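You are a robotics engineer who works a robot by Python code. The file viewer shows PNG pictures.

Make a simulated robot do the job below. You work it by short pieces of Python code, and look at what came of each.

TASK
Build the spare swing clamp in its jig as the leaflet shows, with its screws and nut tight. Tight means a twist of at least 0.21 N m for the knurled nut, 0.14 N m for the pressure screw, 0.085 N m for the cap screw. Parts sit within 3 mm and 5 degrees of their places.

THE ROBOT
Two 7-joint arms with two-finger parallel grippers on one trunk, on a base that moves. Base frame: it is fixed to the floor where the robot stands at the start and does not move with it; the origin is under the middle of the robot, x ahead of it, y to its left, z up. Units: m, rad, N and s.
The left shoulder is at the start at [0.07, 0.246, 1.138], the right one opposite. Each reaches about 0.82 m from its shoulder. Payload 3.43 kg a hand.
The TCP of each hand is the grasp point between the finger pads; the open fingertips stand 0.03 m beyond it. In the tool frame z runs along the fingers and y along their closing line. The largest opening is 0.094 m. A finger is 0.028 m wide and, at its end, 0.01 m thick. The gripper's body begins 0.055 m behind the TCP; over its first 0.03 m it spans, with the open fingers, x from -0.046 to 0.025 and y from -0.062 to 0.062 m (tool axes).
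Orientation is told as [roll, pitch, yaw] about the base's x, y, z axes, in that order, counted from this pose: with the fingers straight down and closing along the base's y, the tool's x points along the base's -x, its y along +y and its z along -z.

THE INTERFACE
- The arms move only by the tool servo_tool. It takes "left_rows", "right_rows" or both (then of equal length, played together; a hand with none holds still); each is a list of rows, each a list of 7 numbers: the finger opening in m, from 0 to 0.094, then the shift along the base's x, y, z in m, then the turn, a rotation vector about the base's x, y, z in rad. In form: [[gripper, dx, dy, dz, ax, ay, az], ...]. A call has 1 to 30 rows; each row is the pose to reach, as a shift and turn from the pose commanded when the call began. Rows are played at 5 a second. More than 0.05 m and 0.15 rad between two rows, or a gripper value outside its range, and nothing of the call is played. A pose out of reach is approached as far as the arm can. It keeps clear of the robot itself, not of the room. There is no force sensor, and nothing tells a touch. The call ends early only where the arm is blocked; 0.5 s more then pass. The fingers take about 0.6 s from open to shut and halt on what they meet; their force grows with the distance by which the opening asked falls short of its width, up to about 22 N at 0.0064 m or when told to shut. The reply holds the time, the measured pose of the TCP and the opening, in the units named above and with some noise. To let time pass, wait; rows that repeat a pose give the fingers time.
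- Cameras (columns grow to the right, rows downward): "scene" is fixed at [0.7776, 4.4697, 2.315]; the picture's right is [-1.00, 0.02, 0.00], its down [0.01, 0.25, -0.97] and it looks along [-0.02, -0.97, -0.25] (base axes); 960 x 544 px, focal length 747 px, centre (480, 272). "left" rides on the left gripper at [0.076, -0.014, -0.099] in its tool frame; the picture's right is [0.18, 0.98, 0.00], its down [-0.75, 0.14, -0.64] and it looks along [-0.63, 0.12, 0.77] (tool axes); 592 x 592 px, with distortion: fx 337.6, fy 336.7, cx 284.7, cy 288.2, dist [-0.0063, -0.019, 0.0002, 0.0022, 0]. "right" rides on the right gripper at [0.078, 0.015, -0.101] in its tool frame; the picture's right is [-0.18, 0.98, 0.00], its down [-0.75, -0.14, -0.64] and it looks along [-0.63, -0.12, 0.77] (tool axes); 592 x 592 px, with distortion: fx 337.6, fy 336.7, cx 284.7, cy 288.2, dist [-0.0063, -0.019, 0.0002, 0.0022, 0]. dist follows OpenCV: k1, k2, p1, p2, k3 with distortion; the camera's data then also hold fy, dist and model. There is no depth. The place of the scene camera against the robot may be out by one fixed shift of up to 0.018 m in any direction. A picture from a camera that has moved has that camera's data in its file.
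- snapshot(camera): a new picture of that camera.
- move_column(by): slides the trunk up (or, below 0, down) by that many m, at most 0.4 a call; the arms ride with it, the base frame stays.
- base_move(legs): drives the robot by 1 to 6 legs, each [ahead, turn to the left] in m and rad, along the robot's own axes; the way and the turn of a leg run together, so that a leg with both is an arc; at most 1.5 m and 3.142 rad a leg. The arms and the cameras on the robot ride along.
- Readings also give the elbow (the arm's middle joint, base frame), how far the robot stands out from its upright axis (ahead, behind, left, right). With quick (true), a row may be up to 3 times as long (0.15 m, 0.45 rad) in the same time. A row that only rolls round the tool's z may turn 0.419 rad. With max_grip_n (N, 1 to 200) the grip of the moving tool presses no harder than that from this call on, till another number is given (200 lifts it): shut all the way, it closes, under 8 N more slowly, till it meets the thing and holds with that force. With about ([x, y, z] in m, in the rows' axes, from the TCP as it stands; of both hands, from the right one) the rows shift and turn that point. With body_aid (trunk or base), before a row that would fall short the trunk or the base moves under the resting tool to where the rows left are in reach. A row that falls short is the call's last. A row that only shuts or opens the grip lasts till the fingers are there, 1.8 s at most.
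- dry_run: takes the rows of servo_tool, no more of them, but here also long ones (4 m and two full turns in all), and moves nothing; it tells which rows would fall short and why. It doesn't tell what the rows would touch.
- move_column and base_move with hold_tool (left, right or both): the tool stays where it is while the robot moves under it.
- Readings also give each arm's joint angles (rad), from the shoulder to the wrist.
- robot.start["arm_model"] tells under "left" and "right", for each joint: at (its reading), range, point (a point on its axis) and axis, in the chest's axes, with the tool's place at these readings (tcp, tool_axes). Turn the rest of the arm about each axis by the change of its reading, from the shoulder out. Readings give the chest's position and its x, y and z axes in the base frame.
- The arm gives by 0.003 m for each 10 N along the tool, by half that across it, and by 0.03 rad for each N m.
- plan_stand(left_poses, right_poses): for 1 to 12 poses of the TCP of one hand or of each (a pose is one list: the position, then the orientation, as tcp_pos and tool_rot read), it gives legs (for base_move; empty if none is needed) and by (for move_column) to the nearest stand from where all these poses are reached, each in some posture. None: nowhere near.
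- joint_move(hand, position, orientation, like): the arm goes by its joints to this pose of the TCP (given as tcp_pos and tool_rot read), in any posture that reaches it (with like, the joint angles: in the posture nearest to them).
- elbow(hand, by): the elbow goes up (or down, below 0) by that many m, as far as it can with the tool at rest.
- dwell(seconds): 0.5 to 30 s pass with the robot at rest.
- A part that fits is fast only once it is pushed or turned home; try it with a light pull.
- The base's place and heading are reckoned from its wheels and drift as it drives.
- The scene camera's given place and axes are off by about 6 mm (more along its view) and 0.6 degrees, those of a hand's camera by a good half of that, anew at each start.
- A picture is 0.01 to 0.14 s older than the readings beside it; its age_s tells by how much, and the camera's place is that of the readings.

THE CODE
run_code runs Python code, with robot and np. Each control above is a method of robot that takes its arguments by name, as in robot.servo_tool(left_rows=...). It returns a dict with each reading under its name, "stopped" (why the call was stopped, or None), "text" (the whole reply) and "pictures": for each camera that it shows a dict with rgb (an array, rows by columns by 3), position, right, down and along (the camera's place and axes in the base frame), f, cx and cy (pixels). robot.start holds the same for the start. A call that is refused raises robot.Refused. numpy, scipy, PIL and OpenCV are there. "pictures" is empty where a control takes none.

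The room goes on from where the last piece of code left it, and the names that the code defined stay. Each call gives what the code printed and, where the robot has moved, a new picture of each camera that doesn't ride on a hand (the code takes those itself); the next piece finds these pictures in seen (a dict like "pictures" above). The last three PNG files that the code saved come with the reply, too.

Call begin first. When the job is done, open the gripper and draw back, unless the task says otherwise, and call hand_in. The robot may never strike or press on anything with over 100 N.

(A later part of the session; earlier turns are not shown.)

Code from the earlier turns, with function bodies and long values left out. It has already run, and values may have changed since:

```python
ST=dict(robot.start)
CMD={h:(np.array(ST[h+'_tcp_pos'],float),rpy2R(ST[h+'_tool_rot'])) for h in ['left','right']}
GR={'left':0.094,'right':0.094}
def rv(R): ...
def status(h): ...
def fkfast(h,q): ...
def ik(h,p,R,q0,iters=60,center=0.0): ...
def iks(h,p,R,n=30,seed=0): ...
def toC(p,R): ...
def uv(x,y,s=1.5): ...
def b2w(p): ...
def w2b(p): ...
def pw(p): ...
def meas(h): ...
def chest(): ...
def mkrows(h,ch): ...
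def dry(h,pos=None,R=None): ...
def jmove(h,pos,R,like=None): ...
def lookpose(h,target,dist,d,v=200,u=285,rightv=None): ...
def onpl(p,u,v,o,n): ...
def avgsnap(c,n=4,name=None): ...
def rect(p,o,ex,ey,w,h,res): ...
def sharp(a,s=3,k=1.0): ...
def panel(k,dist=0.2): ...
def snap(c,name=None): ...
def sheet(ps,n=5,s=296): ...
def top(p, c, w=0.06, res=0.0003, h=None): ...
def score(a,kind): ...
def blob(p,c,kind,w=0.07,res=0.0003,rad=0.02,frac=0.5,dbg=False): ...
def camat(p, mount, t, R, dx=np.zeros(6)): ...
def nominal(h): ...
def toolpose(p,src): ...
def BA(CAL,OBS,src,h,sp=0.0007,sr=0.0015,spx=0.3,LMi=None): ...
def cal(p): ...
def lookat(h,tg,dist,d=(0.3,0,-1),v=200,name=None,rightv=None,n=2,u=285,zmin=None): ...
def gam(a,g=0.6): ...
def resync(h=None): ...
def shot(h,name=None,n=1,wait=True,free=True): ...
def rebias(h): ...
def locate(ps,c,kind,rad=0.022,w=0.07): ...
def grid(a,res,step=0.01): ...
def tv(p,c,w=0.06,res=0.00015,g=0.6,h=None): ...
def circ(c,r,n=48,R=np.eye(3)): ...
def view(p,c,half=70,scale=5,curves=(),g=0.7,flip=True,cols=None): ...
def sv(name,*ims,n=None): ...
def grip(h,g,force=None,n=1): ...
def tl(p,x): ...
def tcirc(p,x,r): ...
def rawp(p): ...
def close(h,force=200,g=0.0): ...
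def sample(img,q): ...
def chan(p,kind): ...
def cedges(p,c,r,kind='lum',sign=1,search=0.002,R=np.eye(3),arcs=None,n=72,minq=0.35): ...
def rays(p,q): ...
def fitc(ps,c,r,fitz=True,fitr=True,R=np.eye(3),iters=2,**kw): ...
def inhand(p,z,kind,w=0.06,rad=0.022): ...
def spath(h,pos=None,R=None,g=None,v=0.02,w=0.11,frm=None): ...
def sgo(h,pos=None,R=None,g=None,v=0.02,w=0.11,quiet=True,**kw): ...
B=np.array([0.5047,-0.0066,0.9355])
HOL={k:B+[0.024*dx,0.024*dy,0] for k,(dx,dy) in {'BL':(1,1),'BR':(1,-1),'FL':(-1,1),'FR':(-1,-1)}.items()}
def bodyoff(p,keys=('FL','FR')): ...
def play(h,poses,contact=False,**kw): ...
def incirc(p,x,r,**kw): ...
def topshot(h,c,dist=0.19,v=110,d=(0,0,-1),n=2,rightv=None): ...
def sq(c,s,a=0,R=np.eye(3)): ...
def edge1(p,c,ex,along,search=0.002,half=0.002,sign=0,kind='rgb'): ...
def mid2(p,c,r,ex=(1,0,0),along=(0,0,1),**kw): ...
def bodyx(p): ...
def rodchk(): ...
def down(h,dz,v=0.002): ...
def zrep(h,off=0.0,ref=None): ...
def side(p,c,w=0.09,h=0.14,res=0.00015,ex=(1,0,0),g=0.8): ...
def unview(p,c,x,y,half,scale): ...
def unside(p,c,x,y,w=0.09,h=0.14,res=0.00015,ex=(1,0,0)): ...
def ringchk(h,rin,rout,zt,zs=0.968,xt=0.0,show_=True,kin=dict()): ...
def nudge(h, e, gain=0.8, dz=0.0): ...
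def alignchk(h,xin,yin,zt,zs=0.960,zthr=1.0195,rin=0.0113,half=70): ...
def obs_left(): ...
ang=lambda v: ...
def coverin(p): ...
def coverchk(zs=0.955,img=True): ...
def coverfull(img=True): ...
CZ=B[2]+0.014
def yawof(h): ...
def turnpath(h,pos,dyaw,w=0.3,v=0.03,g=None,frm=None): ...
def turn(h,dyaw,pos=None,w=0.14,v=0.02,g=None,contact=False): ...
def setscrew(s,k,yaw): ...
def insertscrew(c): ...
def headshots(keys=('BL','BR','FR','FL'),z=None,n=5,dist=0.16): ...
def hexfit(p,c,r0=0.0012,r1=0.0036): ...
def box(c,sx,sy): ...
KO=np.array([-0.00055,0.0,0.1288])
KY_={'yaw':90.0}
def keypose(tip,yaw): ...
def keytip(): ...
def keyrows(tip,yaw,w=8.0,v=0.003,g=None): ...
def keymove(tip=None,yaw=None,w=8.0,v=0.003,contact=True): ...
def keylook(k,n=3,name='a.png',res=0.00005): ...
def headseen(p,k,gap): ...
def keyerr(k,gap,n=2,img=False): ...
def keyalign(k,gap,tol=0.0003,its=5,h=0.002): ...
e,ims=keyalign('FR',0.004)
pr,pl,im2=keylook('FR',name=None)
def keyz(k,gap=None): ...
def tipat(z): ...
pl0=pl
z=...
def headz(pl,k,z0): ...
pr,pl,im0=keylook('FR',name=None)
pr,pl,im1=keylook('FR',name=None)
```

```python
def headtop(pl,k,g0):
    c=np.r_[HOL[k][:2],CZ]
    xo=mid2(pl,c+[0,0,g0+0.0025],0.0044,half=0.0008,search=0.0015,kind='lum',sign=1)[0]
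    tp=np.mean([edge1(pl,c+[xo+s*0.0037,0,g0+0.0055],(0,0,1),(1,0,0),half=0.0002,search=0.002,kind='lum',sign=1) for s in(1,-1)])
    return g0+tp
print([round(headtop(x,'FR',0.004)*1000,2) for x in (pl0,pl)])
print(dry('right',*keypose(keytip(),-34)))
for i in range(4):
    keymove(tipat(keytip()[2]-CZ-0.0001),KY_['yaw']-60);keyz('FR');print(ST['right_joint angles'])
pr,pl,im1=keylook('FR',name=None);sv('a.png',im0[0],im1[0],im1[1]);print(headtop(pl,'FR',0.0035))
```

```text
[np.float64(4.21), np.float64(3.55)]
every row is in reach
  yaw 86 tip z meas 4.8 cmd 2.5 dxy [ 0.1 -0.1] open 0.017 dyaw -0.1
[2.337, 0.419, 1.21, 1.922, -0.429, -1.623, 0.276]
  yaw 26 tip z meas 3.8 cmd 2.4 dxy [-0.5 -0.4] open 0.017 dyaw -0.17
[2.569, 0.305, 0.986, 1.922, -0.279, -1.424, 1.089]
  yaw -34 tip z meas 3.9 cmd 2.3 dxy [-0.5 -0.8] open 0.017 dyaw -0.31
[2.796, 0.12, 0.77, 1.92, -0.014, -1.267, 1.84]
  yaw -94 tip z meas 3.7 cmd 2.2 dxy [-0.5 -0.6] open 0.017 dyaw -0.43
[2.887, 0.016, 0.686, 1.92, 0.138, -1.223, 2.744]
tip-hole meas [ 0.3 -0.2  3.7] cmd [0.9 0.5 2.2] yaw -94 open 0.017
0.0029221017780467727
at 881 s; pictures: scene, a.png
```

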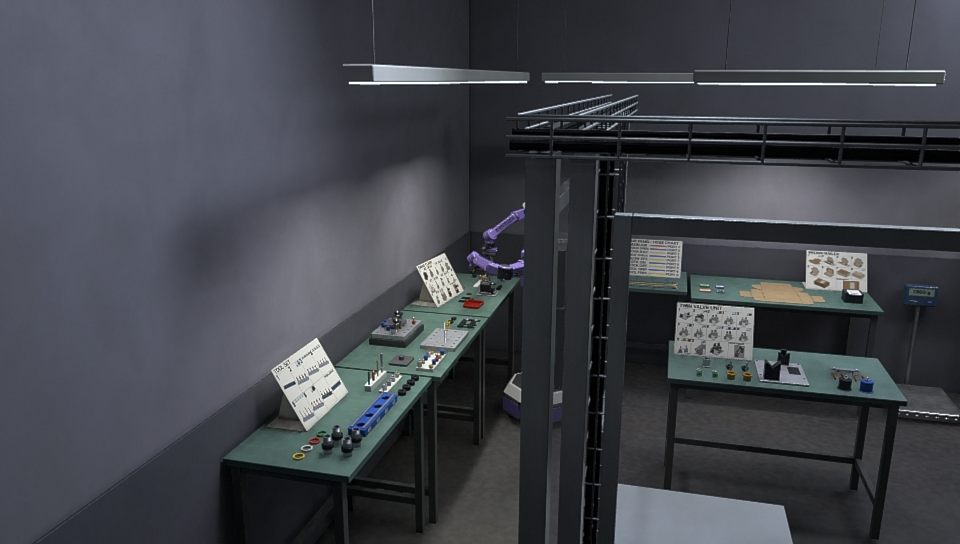

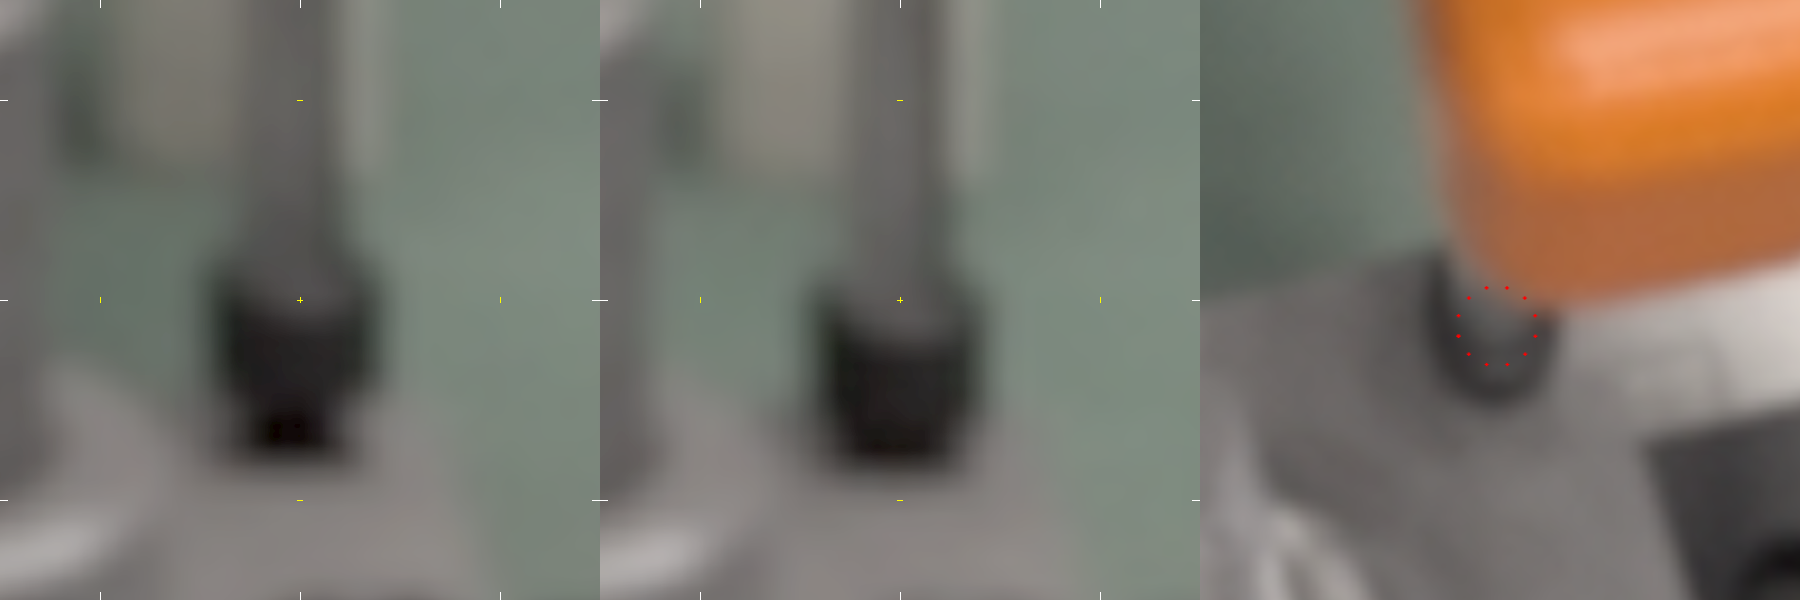

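```python
GAP={'FR':0.0028,'BR':0.004,'BL':0.004,'FL':0.004};HEXA={'FR':26.+4,'BR':56.,'BL':26.,'FL':56.};PITCH=0.00125
KOFF={k:np.zeros(2) for k in HOL};KOFF['FR']=np.array([0.0008,0.0005])
def startyaw(k,top_=290): return top_-((top_-HEXA[k])%60)
def keyout():
    keymove(keytip()+[0,0,0.003],KY_['yaw']+3,v=0.0015);keymove(tipat(0.018),v=0.003)
def keyin(k,yaw=None):
    yaw=startyaw(k) if yaw is None else yaw;g=GAP[k]
    t=np.r_[HOL[k][:2]+KOFF[k],CZ+0.018]
    if np.linalg.norm(t[:2]-keytip()[:2])>0.005:
        assert abs(t[0]-keytip()[0])<0.005 or abs(t[1]-keytip()[1])<0.005
        keymove(np.r_[keytip()[:2],CZ+0.022],v=0.004);keymove(np.r_[t[:2],CZ+0.022],v=0.008)
    keymove(t,yaw,contact=False);keymove(tipat(g+0.007),v=0.003,contact=False)
    e,ims=keyalign(k,g,tol=0.00035);KOFF[k]=keytip()[:2]-HOL[k][:2]-e
    keymove(tipat(g+0.0015),v=0.0012);z,p=keyz(k)
    if z>g+0.003: print('NOT IN');sv('a.png',ims[-1],keylook(k,name=None)[2][0]);return False
    keymove(tipat(g-0.0005),v=0.001);keyz(k);return True
def drive(k,ang,step=60):
    done=0
    while done<ang-1e-6:
        d=min(step,ang-done);GAP[k]-=PITCH*d/360
        keymove(tipat(GAP[k]-0.0005),KY_['yaw']-d);done+=d;HEXA[k]=(KY_['yaw']+4)%60
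        if ST['right_opening']>0.01715: print('opening',ST['right_opening'],'after',done);break
    keyz(k)
keyout()
if keyin('FR'):
    drive('FR',360,30);pr,pl,im1=keylook('FR',name=None);sv('a.png',im0[0],im1[0],im1[1]);print(headtop(pl,'FR',GAP['FR']),GAP)
```

```text
key err [ 0.18 -0.46] q 0.068 head-model [-0.06 -0.58] cmd [0.8 0.5] tip above head 2.0
  key err [-0.48 -0.32] q 0.053 head-model [0.11 0.49] cmd [0.66 0.87] tip above head 2.0
  key err [-0.01  0.09] q 0.064 head-model [0.33 0.2 ] cmd [1.04 1.12] tip above head 2.1
  yaw 270.0 tip z meas 4.8 cmd 4.3 dxy [-1.4 -0.4] open 0.017 dyaw -0.17
  yaw 270.0 tip z meas 3.7 cmd 2.3 dxy [-0.8 -1.5] open 0.017 dyaw -0.21
  yaw -90.0 tip z meas 3.1 cmd 1.0 dxy [-0.8 -1.6] open 0.017 dyaw -0.44
tip-hole meas [ 0.3 -0.4  3.1] cmd [1.  1.1 1. ] yaw -90.0 open 0.017
0.002102487612621993 {'FR': 0.0015500000000000015, 'BR': 0.004, 'BL': 0.004, 'FL': 0.004}
at 920 s; pictures: scene, a.png
```

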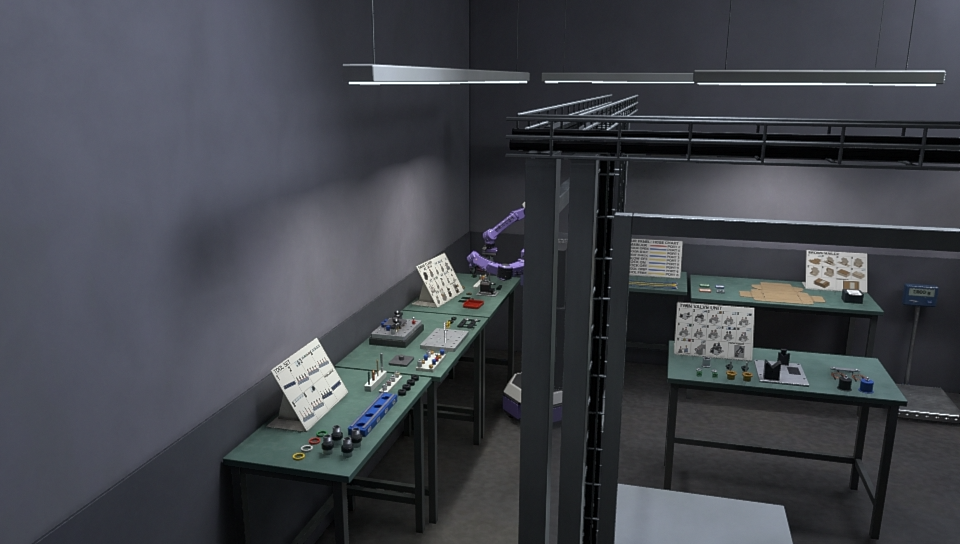

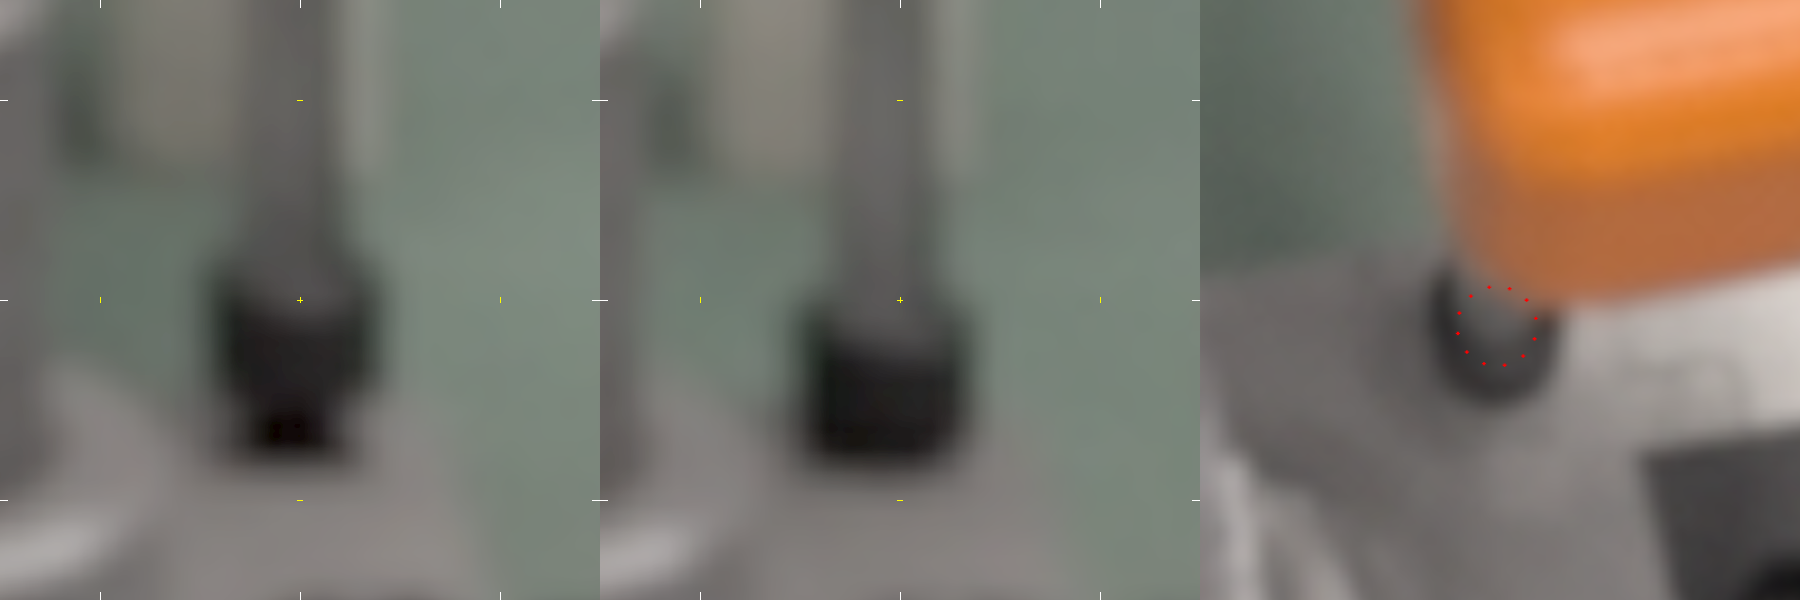

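```python
PITCH=0.0008;GAP['FR']=0.0020
def handle(p):
    # lateral place of the handle's near end in the hand, mm
    t,R=p['tool']
    o=mid2(p,tl(p,[0.029,0,0.013]),0.0088,ex=R[:,1],along=R[:,0],half=0.002,search=0.002,kind='red',sign=-1)
    return round(o[0]*1000,2)
def keyz(k,gap=None):
    p=shot('right',free=False);t=tl(p,KO)
    print('  yaw',round(KY_['yaw'],1),'tip z',round((t[2]-CZ)*1000,1),'cmd',round((keytip()[2]-CZ)*1000,1),'dxy',((t-keytip())[:2]*1000).round(1),'open',ST['right_opening'],'dyaw',round(np.degrees(rv(p['tool'][1]@CMD['right'][1].T)[2]),2),'handle',handle(p));return t[2]-CZ,p
keyz('FR');keyout();keyz('FR')
if keyin('FR'):
    for i in range(4):
        drive('FR',90,15)
        if ST['right_opening']>0.01715:break
    pr,pl,im1=keylook('FR',name=None);sv('a.png',im0[0],im1[0],im1[1]);print(headtop(pl,'FR',GAP['FR']),GAP)
```

```text
yaw -90.0 tip z 3.1 cmd 1.0 dxy [-0.8 -1.5] open 0.017 dyaw -0.44 handle 0.11
  yaw -87.0 tip z 18.7 cmd 18.0 dxy [-1.5 -0.1] open 0.017 dyaw 0.05 handle 0.1
  key err [0.41 0.15] q 0.062 head-model [0.16 0.32] cmd [1.05 1.03] tip above head 2.4
  key err [-0.04  0.33] q 0.079 head-model [0.19 0.33] cmd [0.72 0.91] tip above head 2.4
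  yaw 274.0 tip z 3.9 cmd 3.5 dxy [-0.5 -0.2] open 0.017 dyaw -0.29 handle 0.2
  yaw 274.0 tip z 2.1 cmd 1.5 dxy [-0.5 -1. ] open 0.017 dyaw -0.27 handle 0.18
  yaw 184.0 tip z 3.1 cmd 1.3 dxy [-0.  -0.4] open 0.017 dyaw 0.32 handle -0.12
  yaw 94.0 tip z 3.2 cmd 1.1 dxy [ 0.6 -0.5] open 0.017 dyaw 0.23 handle 0.34
  yaw 4.0 tip z 2.4 cmd 0.9 dxy [ 0.1 -1.6] open 0.017 dyaw 0.21 handle 0.46
  yaw -86.0 tip z 1.8 cmd 0.7 dxy [-0.4 -0.7] open 0.017 dyaw 0.02 handle 0.13
tip-hole meas [0.3 0.2 1.8] cmd [0.7 0.9 0.7] yaw -86.0 open 0.017
0.0014056423036365468 {'FR': 0.0012, 'BR': 0.004, 'BL': 0.004, 'FL': 0.004}
at 967 s; pictures: scene, a.png
```

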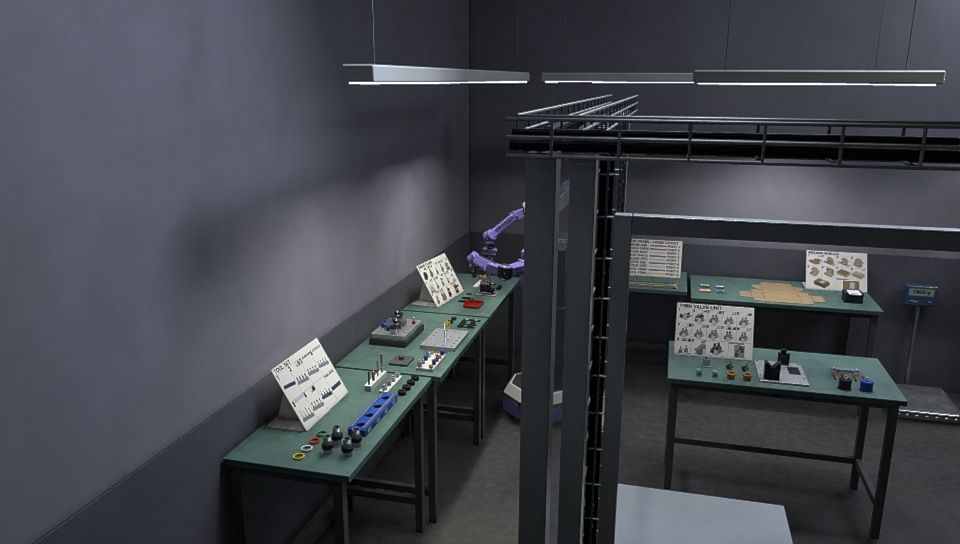

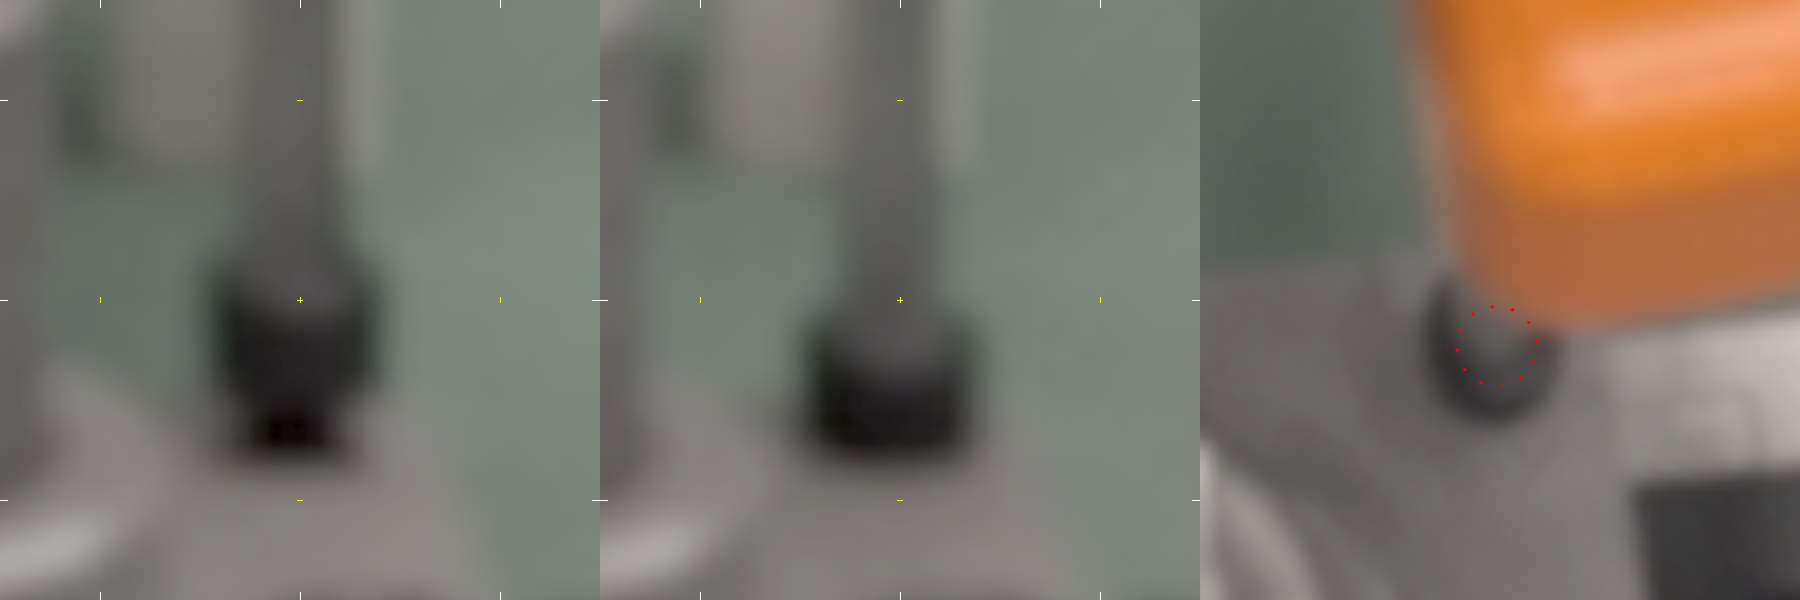

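```python
HT={}
def rundown(k,n):
    for s in range(n):
        y0=startyaw(k,290 if s==0 else 290)
        if y0-360<-100: 
            ang=300
        else: ang=360
        if not keyin(k,y0):return False
        drive(k,ang,60 if GAP[k]>0.0025 else 30)
        pl=shot('left',n=3,wait=False,free=False);HT.setdefault(k,[]).append(round(headtop(pl,k,GAP[k])*1000,2));print(k,'turned',ang,'head',HT[k],'gap est',round(GAP[k]*1000,2))
        IM[k]=side(pl,np.r_[HOL[k][:2],CZ+0.005],h=0.02,w=0.02,res=0.00005,ex=(-1,0,0),g=0.6)
        if ST['right_opening']>0.01715:return False
        keyout()
    return True
IM={}
keyout()
pl=shot('left',n=3,free=False);print({k:round(headtop(pl,k,GAP[k])*1000,2) for k in HOL})
sv('b.png',side(pl,[B[0],B[1],CZ+0.005],h=0.05,w=0.09,res=0.00008,ex=(-1,0,0),g=0.6))
for k in ['BR','BL','FL']:KOFF[k]=KOFF['FR'].copy();GAP[k]=0.0037
print(rundown('BR',1));sv('a.png',IM['BR'])
```

```text
{'BL': np.float64(5.07), 'BR': np.float64(4.58), 'FL': np.float64(4.89), 'FR': np.float64(1.36)}
  key err [-0.99 -0.55] q 0.145 head-model [1.32 0.45] cmd [0.76 0.58] tip above head 3.1
  key err [-0.23  0.49] q 0.111 head-model [0.85 0.27] cmd [1.55 1.02] tip above head 3.7
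  key err [ 0.28 -0.3 ] q 0.099 head-model [ 1.72 -0.32] cmd [1.74 0.62] tip above head 2.1
  key err [-0.08 -0.31] q 0.137 head-model [ 1.59 -0.24] cmd [1.51 0.86] tip above head 2.2
  yaw 236.0 tip z 5.9 cmd 5.2 dxy [-1.  -0.3] open 0.017 dyaw 0.11 handle -0.02
  yaw 236.0 tip z 5.0 cmd 3.2 dxy [-1.8 -0.8] open 0.017 dyaw 0.17 handle 0.0
  yaw -64.0 tip z 4.0 cmd 2.5 dxy [-0.7 -1.7] open 0.017 dyaw 0.22 handle 0.21
BR turned 300 head [np.float64(3.83)] gap est 3.03
True
at 1005 s; pictures: scene, b.png, a.png
```

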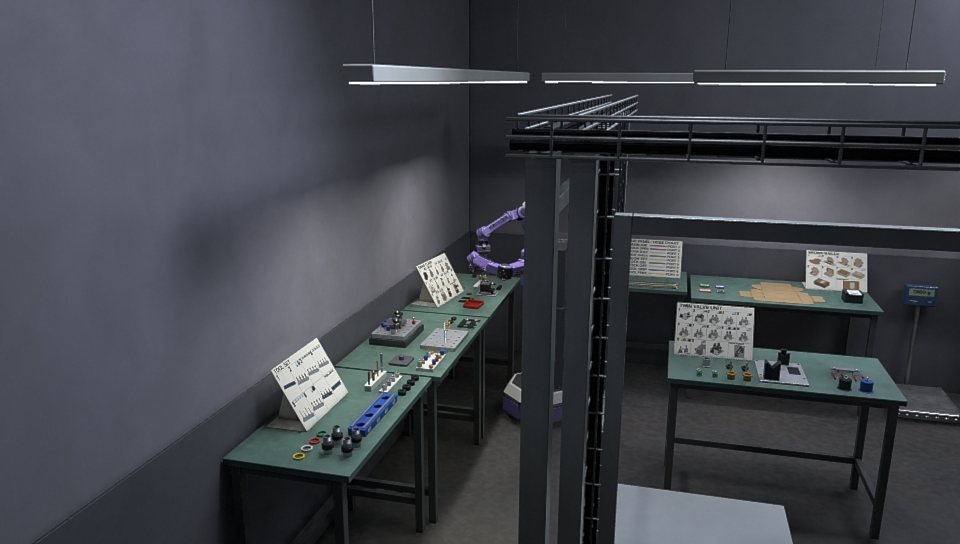

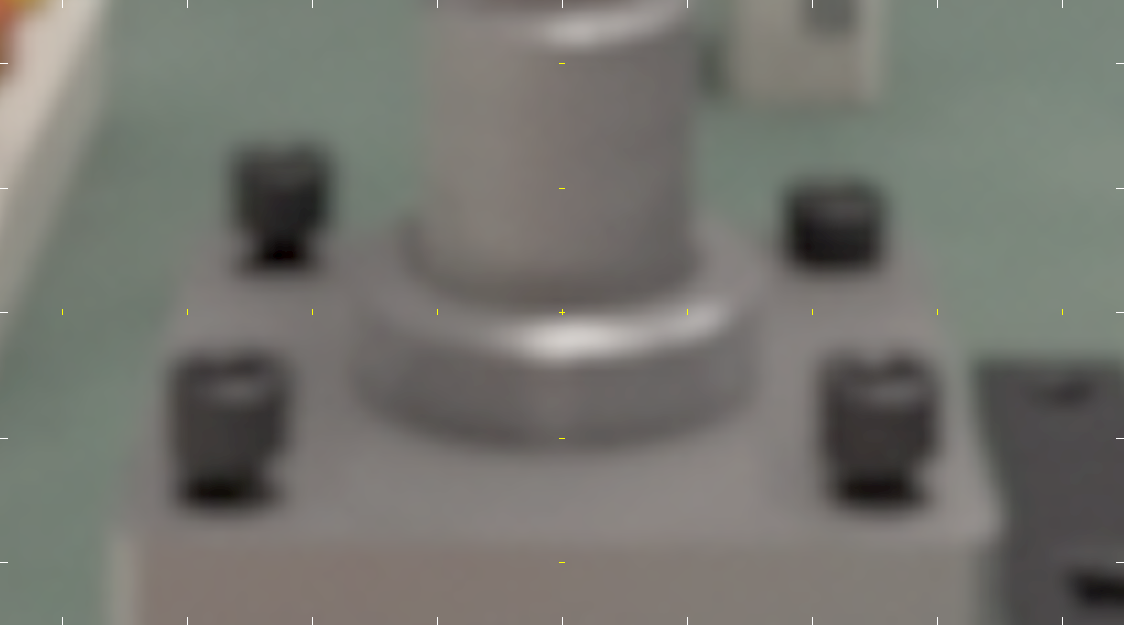

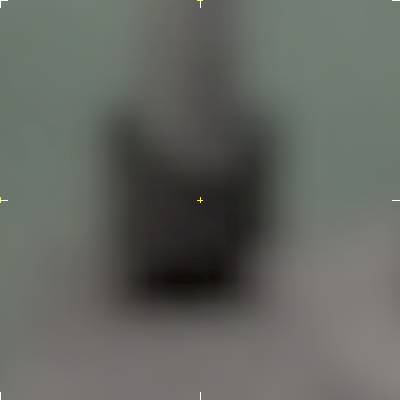

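```python
import inspect,time
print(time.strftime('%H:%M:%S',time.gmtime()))
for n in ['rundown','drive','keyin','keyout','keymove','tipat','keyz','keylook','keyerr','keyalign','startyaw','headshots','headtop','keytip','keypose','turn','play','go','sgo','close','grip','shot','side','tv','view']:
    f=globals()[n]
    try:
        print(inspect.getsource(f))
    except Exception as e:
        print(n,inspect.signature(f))
print(KY_,GAP,HEXA,KOFF,PITCH)
print(status())
```

```text
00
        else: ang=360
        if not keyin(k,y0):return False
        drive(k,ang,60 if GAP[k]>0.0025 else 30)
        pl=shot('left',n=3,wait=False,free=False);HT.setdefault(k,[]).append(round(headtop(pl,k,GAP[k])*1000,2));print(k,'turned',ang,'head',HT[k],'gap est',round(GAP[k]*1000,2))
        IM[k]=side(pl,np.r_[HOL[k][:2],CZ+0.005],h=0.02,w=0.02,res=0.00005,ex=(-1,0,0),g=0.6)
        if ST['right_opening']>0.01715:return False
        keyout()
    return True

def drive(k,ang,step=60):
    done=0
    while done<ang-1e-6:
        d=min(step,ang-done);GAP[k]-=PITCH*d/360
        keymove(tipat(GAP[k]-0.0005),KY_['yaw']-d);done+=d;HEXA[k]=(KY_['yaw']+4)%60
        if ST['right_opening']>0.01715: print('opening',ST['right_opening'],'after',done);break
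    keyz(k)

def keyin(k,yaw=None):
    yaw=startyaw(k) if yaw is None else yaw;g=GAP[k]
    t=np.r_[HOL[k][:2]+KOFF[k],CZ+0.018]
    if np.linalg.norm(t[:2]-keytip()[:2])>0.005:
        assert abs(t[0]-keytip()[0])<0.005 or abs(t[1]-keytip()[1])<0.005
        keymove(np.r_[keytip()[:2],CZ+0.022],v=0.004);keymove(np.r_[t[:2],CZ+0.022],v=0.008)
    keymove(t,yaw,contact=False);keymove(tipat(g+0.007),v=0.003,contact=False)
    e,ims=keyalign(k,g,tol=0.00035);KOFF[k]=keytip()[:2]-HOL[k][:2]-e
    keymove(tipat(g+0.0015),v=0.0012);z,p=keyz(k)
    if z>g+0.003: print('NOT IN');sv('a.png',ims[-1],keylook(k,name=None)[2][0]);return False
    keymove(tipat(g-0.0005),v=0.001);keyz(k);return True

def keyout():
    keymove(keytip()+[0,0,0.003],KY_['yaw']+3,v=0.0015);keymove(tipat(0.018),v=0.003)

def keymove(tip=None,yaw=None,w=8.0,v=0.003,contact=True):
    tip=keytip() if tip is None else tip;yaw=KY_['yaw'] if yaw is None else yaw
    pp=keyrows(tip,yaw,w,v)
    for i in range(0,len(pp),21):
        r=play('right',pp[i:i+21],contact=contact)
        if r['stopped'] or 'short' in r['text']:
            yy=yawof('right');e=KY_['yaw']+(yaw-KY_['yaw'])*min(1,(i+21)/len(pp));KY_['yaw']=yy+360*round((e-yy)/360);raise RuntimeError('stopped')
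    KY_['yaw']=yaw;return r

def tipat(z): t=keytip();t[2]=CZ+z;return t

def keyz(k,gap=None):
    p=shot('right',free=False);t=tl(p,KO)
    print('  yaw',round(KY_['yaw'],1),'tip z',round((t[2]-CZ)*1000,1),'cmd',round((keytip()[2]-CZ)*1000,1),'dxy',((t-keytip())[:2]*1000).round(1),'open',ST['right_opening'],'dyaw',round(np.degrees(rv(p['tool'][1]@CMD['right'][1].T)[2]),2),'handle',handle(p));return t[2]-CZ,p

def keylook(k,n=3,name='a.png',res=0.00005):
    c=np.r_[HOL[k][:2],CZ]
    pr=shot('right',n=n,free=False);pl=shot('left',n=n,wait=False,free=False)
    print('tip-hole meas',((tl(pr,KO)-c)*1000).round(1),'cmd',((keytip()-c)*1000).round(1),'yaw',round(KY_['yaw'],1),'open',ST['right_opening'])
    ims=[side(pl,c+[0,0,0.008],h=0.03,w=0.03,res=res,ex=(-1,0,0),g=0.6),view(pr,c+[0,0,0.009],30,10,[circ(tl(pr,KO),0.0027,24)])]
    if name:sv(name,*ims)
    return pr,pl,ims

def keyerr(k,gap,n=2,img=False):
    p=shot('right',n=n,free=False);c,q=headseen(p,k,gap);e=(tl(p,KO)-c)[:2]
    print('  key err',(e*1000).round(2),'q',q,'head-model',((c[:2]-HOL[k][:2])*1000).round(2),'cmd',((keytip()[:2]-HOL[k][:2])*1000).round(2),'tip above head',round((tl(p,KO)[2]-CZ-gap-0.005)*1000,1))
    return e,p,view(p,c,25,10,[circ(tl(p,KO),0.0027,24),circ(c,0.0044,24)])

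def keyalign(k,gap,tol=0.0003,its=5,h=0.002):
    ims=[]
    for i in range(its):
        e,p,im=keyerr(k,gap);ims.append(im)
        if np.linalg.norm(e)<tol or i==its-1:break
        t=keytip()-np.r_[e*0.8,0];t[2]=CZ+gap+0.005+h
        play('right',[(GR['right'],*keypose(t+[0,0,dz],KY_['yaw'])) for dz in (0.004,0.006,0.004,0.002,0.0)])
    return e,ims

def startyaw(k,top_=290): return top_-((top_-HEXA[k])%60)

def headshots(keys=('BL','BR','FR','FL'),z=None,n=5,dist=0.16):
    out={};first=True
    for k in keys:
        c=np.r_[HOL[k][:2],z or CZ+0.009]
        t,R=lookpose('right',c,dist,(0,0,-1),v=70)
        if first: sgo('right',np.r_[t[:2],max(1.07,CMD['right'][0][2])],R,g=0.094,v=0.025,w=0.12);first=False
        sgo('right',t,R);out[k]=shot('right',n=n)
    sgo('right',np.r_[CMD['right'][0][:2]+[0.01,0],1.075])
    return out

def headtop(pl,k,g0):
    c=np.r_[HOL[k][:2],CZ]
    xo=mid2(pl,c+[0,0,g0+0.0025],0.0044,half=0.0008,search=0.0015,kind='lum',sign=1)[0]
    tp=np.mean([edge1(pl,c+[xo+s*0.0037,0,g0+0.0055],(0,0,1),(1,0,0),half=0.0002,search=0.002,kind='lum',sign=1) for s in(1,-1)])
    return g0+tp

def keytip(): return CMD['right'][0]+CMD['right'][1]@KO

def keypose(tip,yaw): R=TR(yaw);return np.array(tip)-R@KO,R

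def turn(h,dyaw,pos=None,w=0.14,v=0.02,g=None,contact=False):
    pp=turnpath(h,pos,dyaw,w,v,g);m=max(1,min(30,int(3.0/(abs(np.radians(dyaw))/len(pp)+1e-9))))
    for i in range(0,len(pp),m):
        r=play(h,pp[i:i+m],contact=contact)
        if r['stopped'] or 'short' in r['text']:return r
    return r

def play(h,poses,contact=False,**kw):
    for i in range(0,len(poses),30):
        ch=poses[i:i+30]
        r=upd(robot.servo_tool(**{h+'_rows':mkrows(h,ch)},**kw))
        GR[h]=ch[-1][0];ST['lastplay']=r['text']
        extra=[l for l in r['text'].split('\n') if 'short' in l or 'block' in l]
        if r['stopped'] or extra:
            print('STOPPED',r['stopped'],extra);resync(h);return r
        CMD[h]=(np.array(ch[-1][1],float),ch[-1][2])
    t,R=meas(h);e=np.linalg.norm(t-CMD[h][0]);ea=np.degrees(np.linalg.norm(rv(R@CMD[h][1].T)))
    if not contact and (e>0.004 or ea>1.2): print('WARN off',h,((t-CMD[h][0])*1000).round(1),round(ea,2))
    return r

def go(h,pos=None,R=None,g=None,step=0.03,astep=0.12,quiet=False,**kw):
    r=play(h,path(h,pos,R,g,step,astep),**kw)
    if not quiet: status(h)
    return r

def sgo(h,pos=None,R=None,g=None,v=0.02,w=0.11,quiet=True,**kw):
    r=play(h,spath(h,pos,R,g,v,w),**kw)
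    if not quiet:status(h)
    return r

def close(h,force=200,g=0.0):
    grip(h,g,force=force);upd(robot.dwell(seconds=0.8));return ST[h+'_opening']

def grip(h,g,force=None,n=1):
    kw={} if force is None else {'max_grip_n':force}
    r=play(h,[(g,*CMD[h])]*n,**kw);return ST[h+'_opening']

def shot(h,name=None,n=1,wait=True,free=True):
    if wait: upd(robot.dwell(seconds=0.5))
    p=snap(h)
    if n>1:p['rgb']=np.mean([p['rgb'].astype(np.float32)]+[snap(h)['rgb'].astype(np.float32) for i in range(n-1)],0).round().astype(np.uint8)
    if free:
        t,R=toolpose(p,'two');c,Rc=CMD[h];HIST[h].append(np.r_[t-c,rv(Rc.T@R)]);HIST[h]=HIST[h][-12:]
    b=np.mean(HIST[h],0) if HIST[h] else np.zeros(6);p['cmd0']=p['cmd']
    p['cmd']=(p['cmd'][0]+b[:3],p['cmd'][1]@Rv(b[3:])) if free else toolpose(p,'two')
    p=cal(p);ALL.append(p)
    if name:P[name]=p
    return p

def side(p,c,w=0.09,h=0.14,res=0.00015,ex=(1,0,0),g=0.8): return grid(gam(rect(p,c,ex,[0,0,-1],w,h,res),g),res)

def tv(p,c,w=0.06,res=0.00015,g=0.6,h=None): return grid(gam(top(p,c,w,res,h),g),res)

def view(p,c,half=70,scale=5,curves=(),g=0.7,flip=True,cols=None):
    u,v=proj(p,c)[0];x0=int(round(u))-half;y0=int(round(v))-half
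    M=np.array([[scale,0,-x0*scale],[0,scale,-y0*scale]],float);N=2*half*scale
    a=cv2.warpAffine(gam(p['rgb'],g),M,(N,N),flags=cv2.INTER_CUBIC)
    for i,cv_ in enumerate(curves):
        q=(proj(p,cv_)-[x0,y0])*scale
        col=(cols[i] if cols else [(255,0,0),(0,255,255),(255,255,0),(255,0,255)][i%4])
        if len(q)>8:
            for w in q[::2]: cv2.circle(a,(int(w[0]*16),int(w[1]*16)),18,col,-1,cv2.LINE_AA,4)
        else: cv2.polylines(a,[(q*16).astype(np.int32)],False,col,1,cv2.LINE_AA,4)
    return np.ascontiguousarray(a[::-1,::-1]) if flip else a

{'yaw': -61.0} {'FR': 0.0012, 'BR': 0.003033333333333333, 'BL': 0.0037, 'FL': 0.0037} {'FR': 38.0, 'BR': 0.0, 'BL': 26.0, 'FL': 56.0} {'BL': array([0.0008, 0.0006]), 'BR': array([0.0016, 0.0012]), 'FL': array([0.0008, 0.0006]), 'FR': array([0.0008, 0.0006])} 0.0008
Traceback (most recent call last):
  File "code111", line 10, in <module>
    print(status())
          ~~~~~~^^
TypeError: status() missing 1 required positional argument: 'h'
at 1005 s; pictures: none, as the robot has not moved
```

```python
status('right');status('left')
print(HT)
pr,pl,ims=keylook('BR')
```

```text
right pos [ 0.5293 -0.0303  1.0971] rpy [  0.1   0.  -61. ] open 0.017 err mm [-0.6 -1.   0.8] deg [ 0.03 -0.05 -0.01] q [ 2.68  0.11  0.76  1.73 -0.04 -1.37  2.3 ] stop None
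left pos [0.507  0.1509 1.0639] rpy [  13.2  -49.9 -106.4] open 0.0939 err mm [-0.4 -0.5  0.7] deg [ 0.03 -0.14  0.31] q [ 1.88  1.37  1.36  2.17 -0.46 -1.17 -0.82] stop None
{'BR': [np.float64(3.83)]}
tip-hole meas [ 1.1  0.1 18.9] cmd [ 1.5  0.9 18. ] yaw -61.0 open 0.017
at 1006 s; pictures: scene, a.png
```

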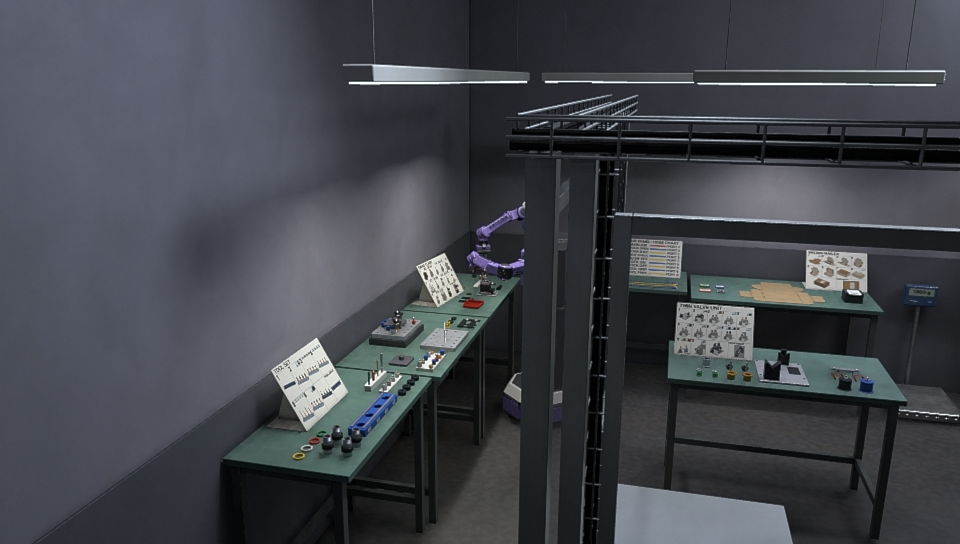

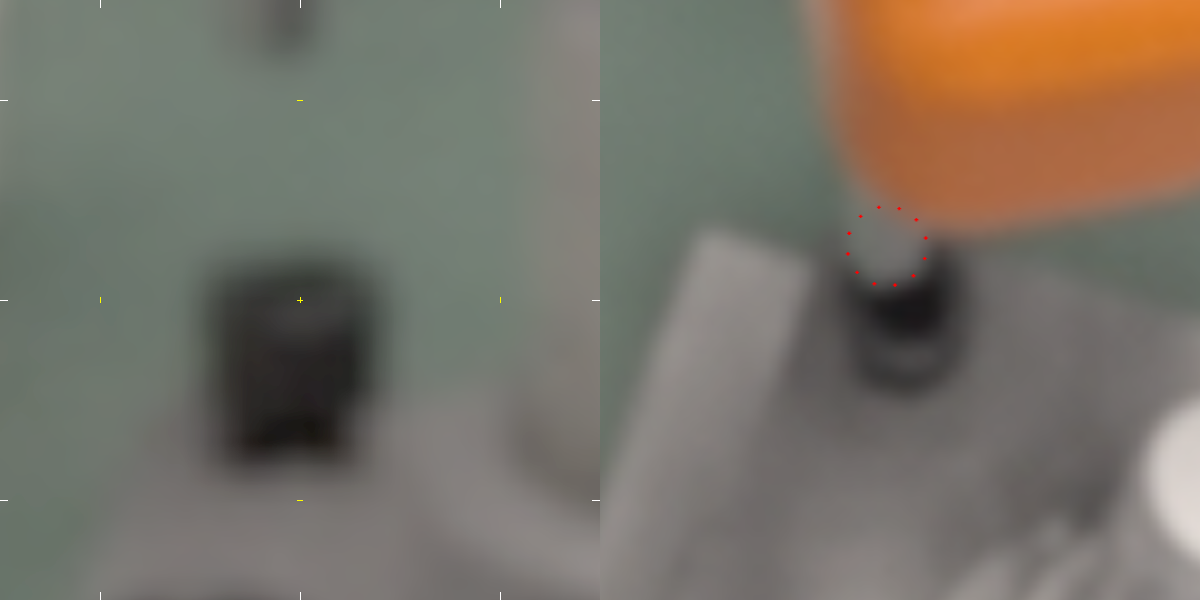

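```python
ok=rundown('BR',2);print(ok);sv('a.png',IM['BR'])
```

```text
key err [-0.29  0.01] q 0.087 head-model [1.09 0.43] cmd [1.59 1.17] tip above head 3.4
  yaw 240.0 tip z 7.5 cmd 4.5 dxy [-0.1  0.1] open 0.017 dyaw -0.08 handle 0.11
NOT IN
tip-hole meas [1.4 1.3 7.5] cmd [1.6 1.2 4.5] yaw 240.0 open 0.017
False
at 1018 s; pictures: scene, a.png
```

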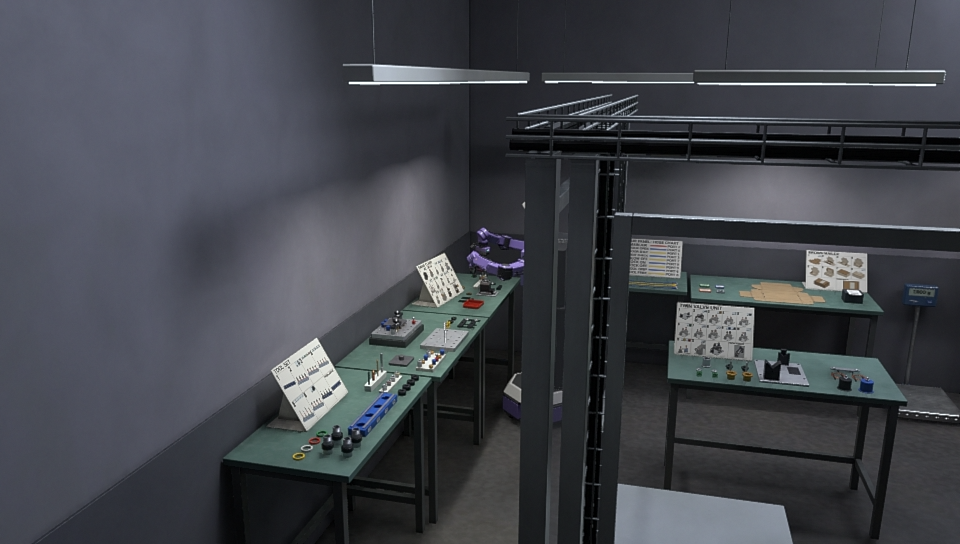

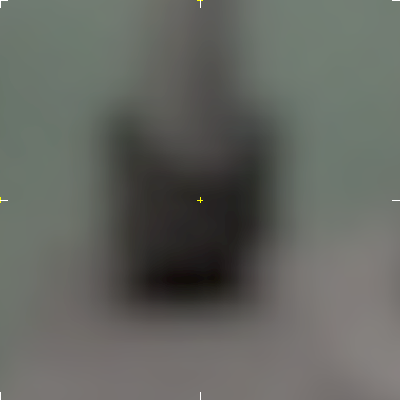

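```python
pr,pl,ims=keylook('BR',n=5,name=None)
c,q=headseen(pr,'BR',GAP['BR']);print((c-np.r_[HOL['BR'][:2],CZ])*1000,q)
sv('a.png',*ims,view(pr,c,25,12,[circ(tl(pr,KO),0.0027,24),circ(c,0.0044,24)]))
print(mid2(pl,np.r_[HOL['BR'][:2],CZ+0.005],0.0044,half=0.0008,search=0.0015,kind='lum',sign=1))
```

```text
tip-hole meas [1.4 1.4 7.5] cmd [1.6 1.2 4.5] yaw 240.0 open 0.017
[1.4069 1.0875 3.4333] 0.096
(-0.0001714253353599105, 0.007765544586055425)
at 1019 s; pictures: scene, a.png
```

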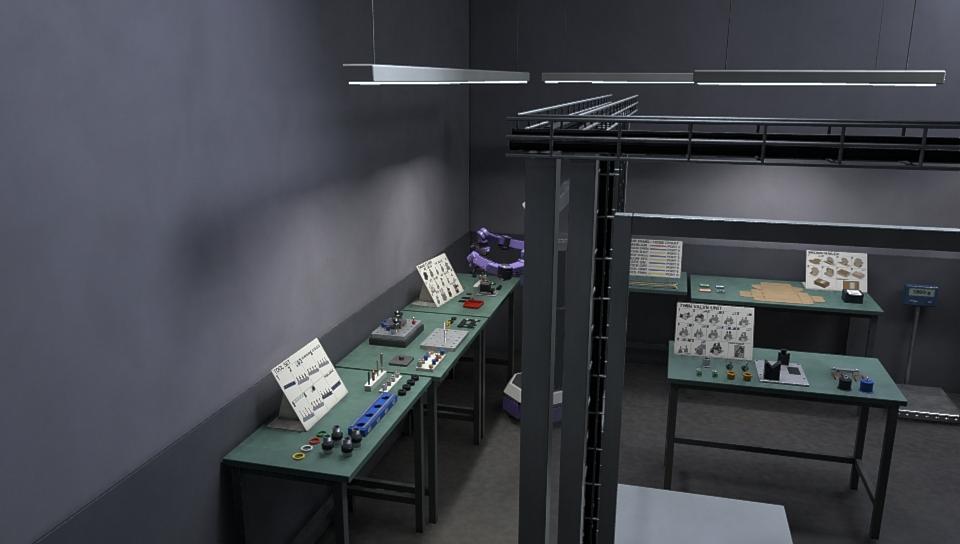

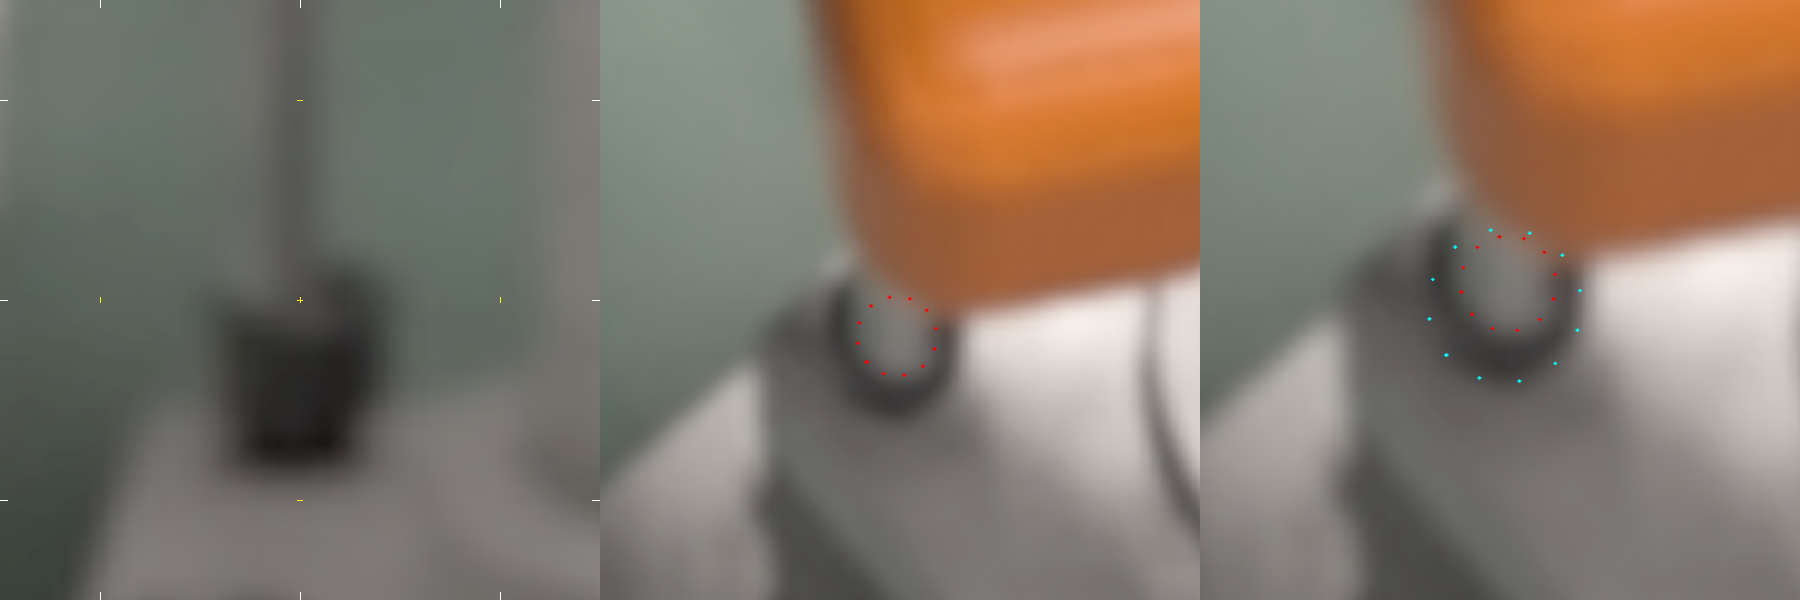

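```python
keymove(tipat(0.014),v=0.002)
def headlat(p,k,gap):
    """lateral place of the head and of the key tip, seen from the hand camera"""
    c=np.r_[HOL[k][:2],CZ+gap+0.002];d=p['position']-c;d[2]=0;d/=np.linalg.norm(d);l=np.cross([0,0,1],d)
    o,w=mid2(p,c+d*0.0005,0.0044,ex=l,along=d,half=0.001,search=0.002,kind='lum',sign=1)
    return l[:2],o,w,(tl(p,KO)-c)@l
A=[];b=[];ims=[]
for y in (270,225,180,135,90):
    keymove(np.r_[HOL['BR'][:2]+[0.0005,0.0003],CZ+0.016],y,contact=False)
    p=shot('right',n=4,free=False);l,o,w,t=headlat(p,'BR',GAP['BR']);A.append(l);b.append(o)
    print(y,l.round(2),'head',round(o*1000,2),'w',round(w*1000,2),'tip',round(t*1000,2),'tip meas',((tl(p,KO)[:2]-HOL['BR'][:2])*1000).round(2))
    c=np.r_[HOL['BR'][:2],CZ+GAP['BR']]
    ims.append(view(p,c+[0,0,0.004],20,9,[circ(tl(p,KO),0.0027,24),circ(c,0.0044,24),circ(c+[0,0,0.005],0.0044,24)]))
print(np.linalg.lstsq(np.array(A),np.array(b),rcond=None)[0]*1000)
sv('a.png',*ims)
```

```text
270 [-0.98  0.19] head 0.56 w 9.02 tip 1.34 tip meas [-1.31  0.3 ]
225 [-0.55  0.84] head -1.22 w 11.23 tip 0.27 tip meas [-0.36  0.09]
180 [0.2  0.98] head -0.04 w 8.43 tip 0.46 tip meas [-0.65  0.61]
135 [0.83 0.55] head 0.07 w 8.56 tip 0.05 tip meas [-0.24  0.46]
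90 [ 0.98 -0.19] head 0.69 w 8.61 tip 1.15 tip meas [ 1.15 -0.13]
[ 0.2573 -0.4888]
at 1031 s; pictures: scene, a.png
```

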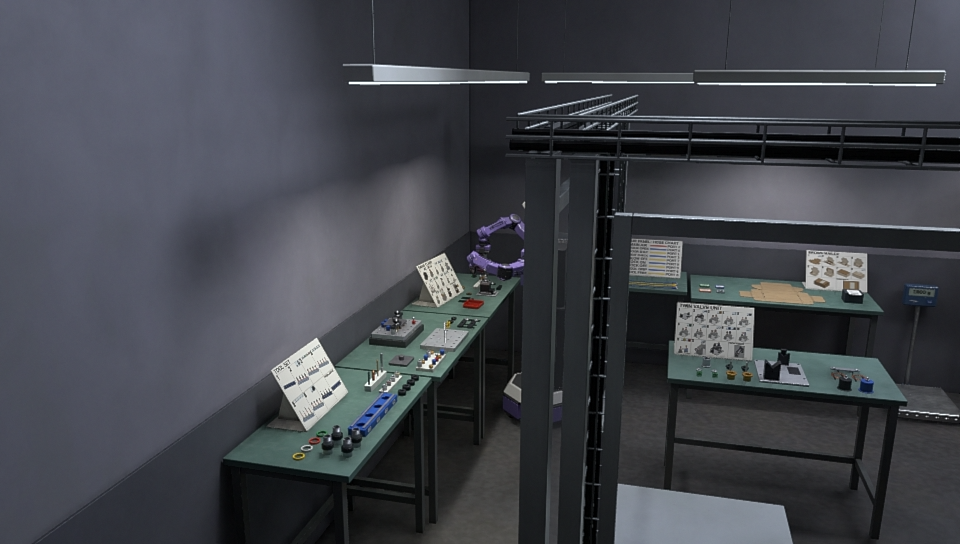

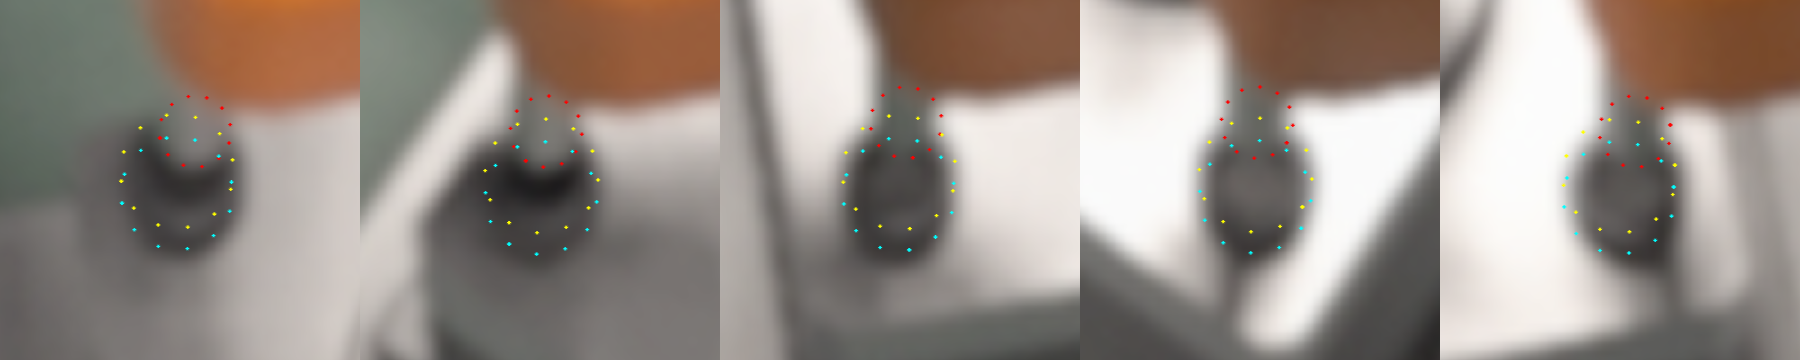

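```python
BIASD={'v':0.0011}
def headseen(p,k,gap):
    c=np.r_[HOL[k][:2],CZ+gap];d=p['position']-c;d[2]=0;d/=np.linalg.norm(d);l=np.cross([0,0,1],d)
    a0=np.degrees(np.arctan2(d[1],d[0]))
    f=fitc(p,c+[0,0,0.0004],0.0044,sign=1,fitz=False,fitr=False,arcs=[(a0-85,a0+85)],search=0.002,n=96)
    return f[0]-d*BIASD['v']*min(1,max(0.3,gap/0.003)),f[2]
KOFF['BR']=np.array([0.0008,0.0002])
k='BR';g=GAP[k]
keymove(np.r_[HOL[k][:2]+KOFF[k],CZ+0.018],240,contact=False);keymove(tipat(g+0.007),v=0.003,contact=False)
e,ims=keyalign(k,g,tol=0.00035)
pr,pl,im2=keylook(k,n=5,name=None);sv('a.png',*im2,ims[-1])
```

```text
key err [0.04 0.36] q 0.143 head-model [ 0.42 -0.9 ] cmd [0.8 0.2] tip above head 3.9
  key err [0.2  0.28] q 0.119 head-model [ 0.2  -0.79] cmd [ 0.77 -0.08] tip above head 3.6
tip-hole meas [ 0.4 -0.5 11.7] cmd [ 0.8 -0.1 10. ] yaw 240 open 0.017
at 1040 s; pictures: scene, a.png
```

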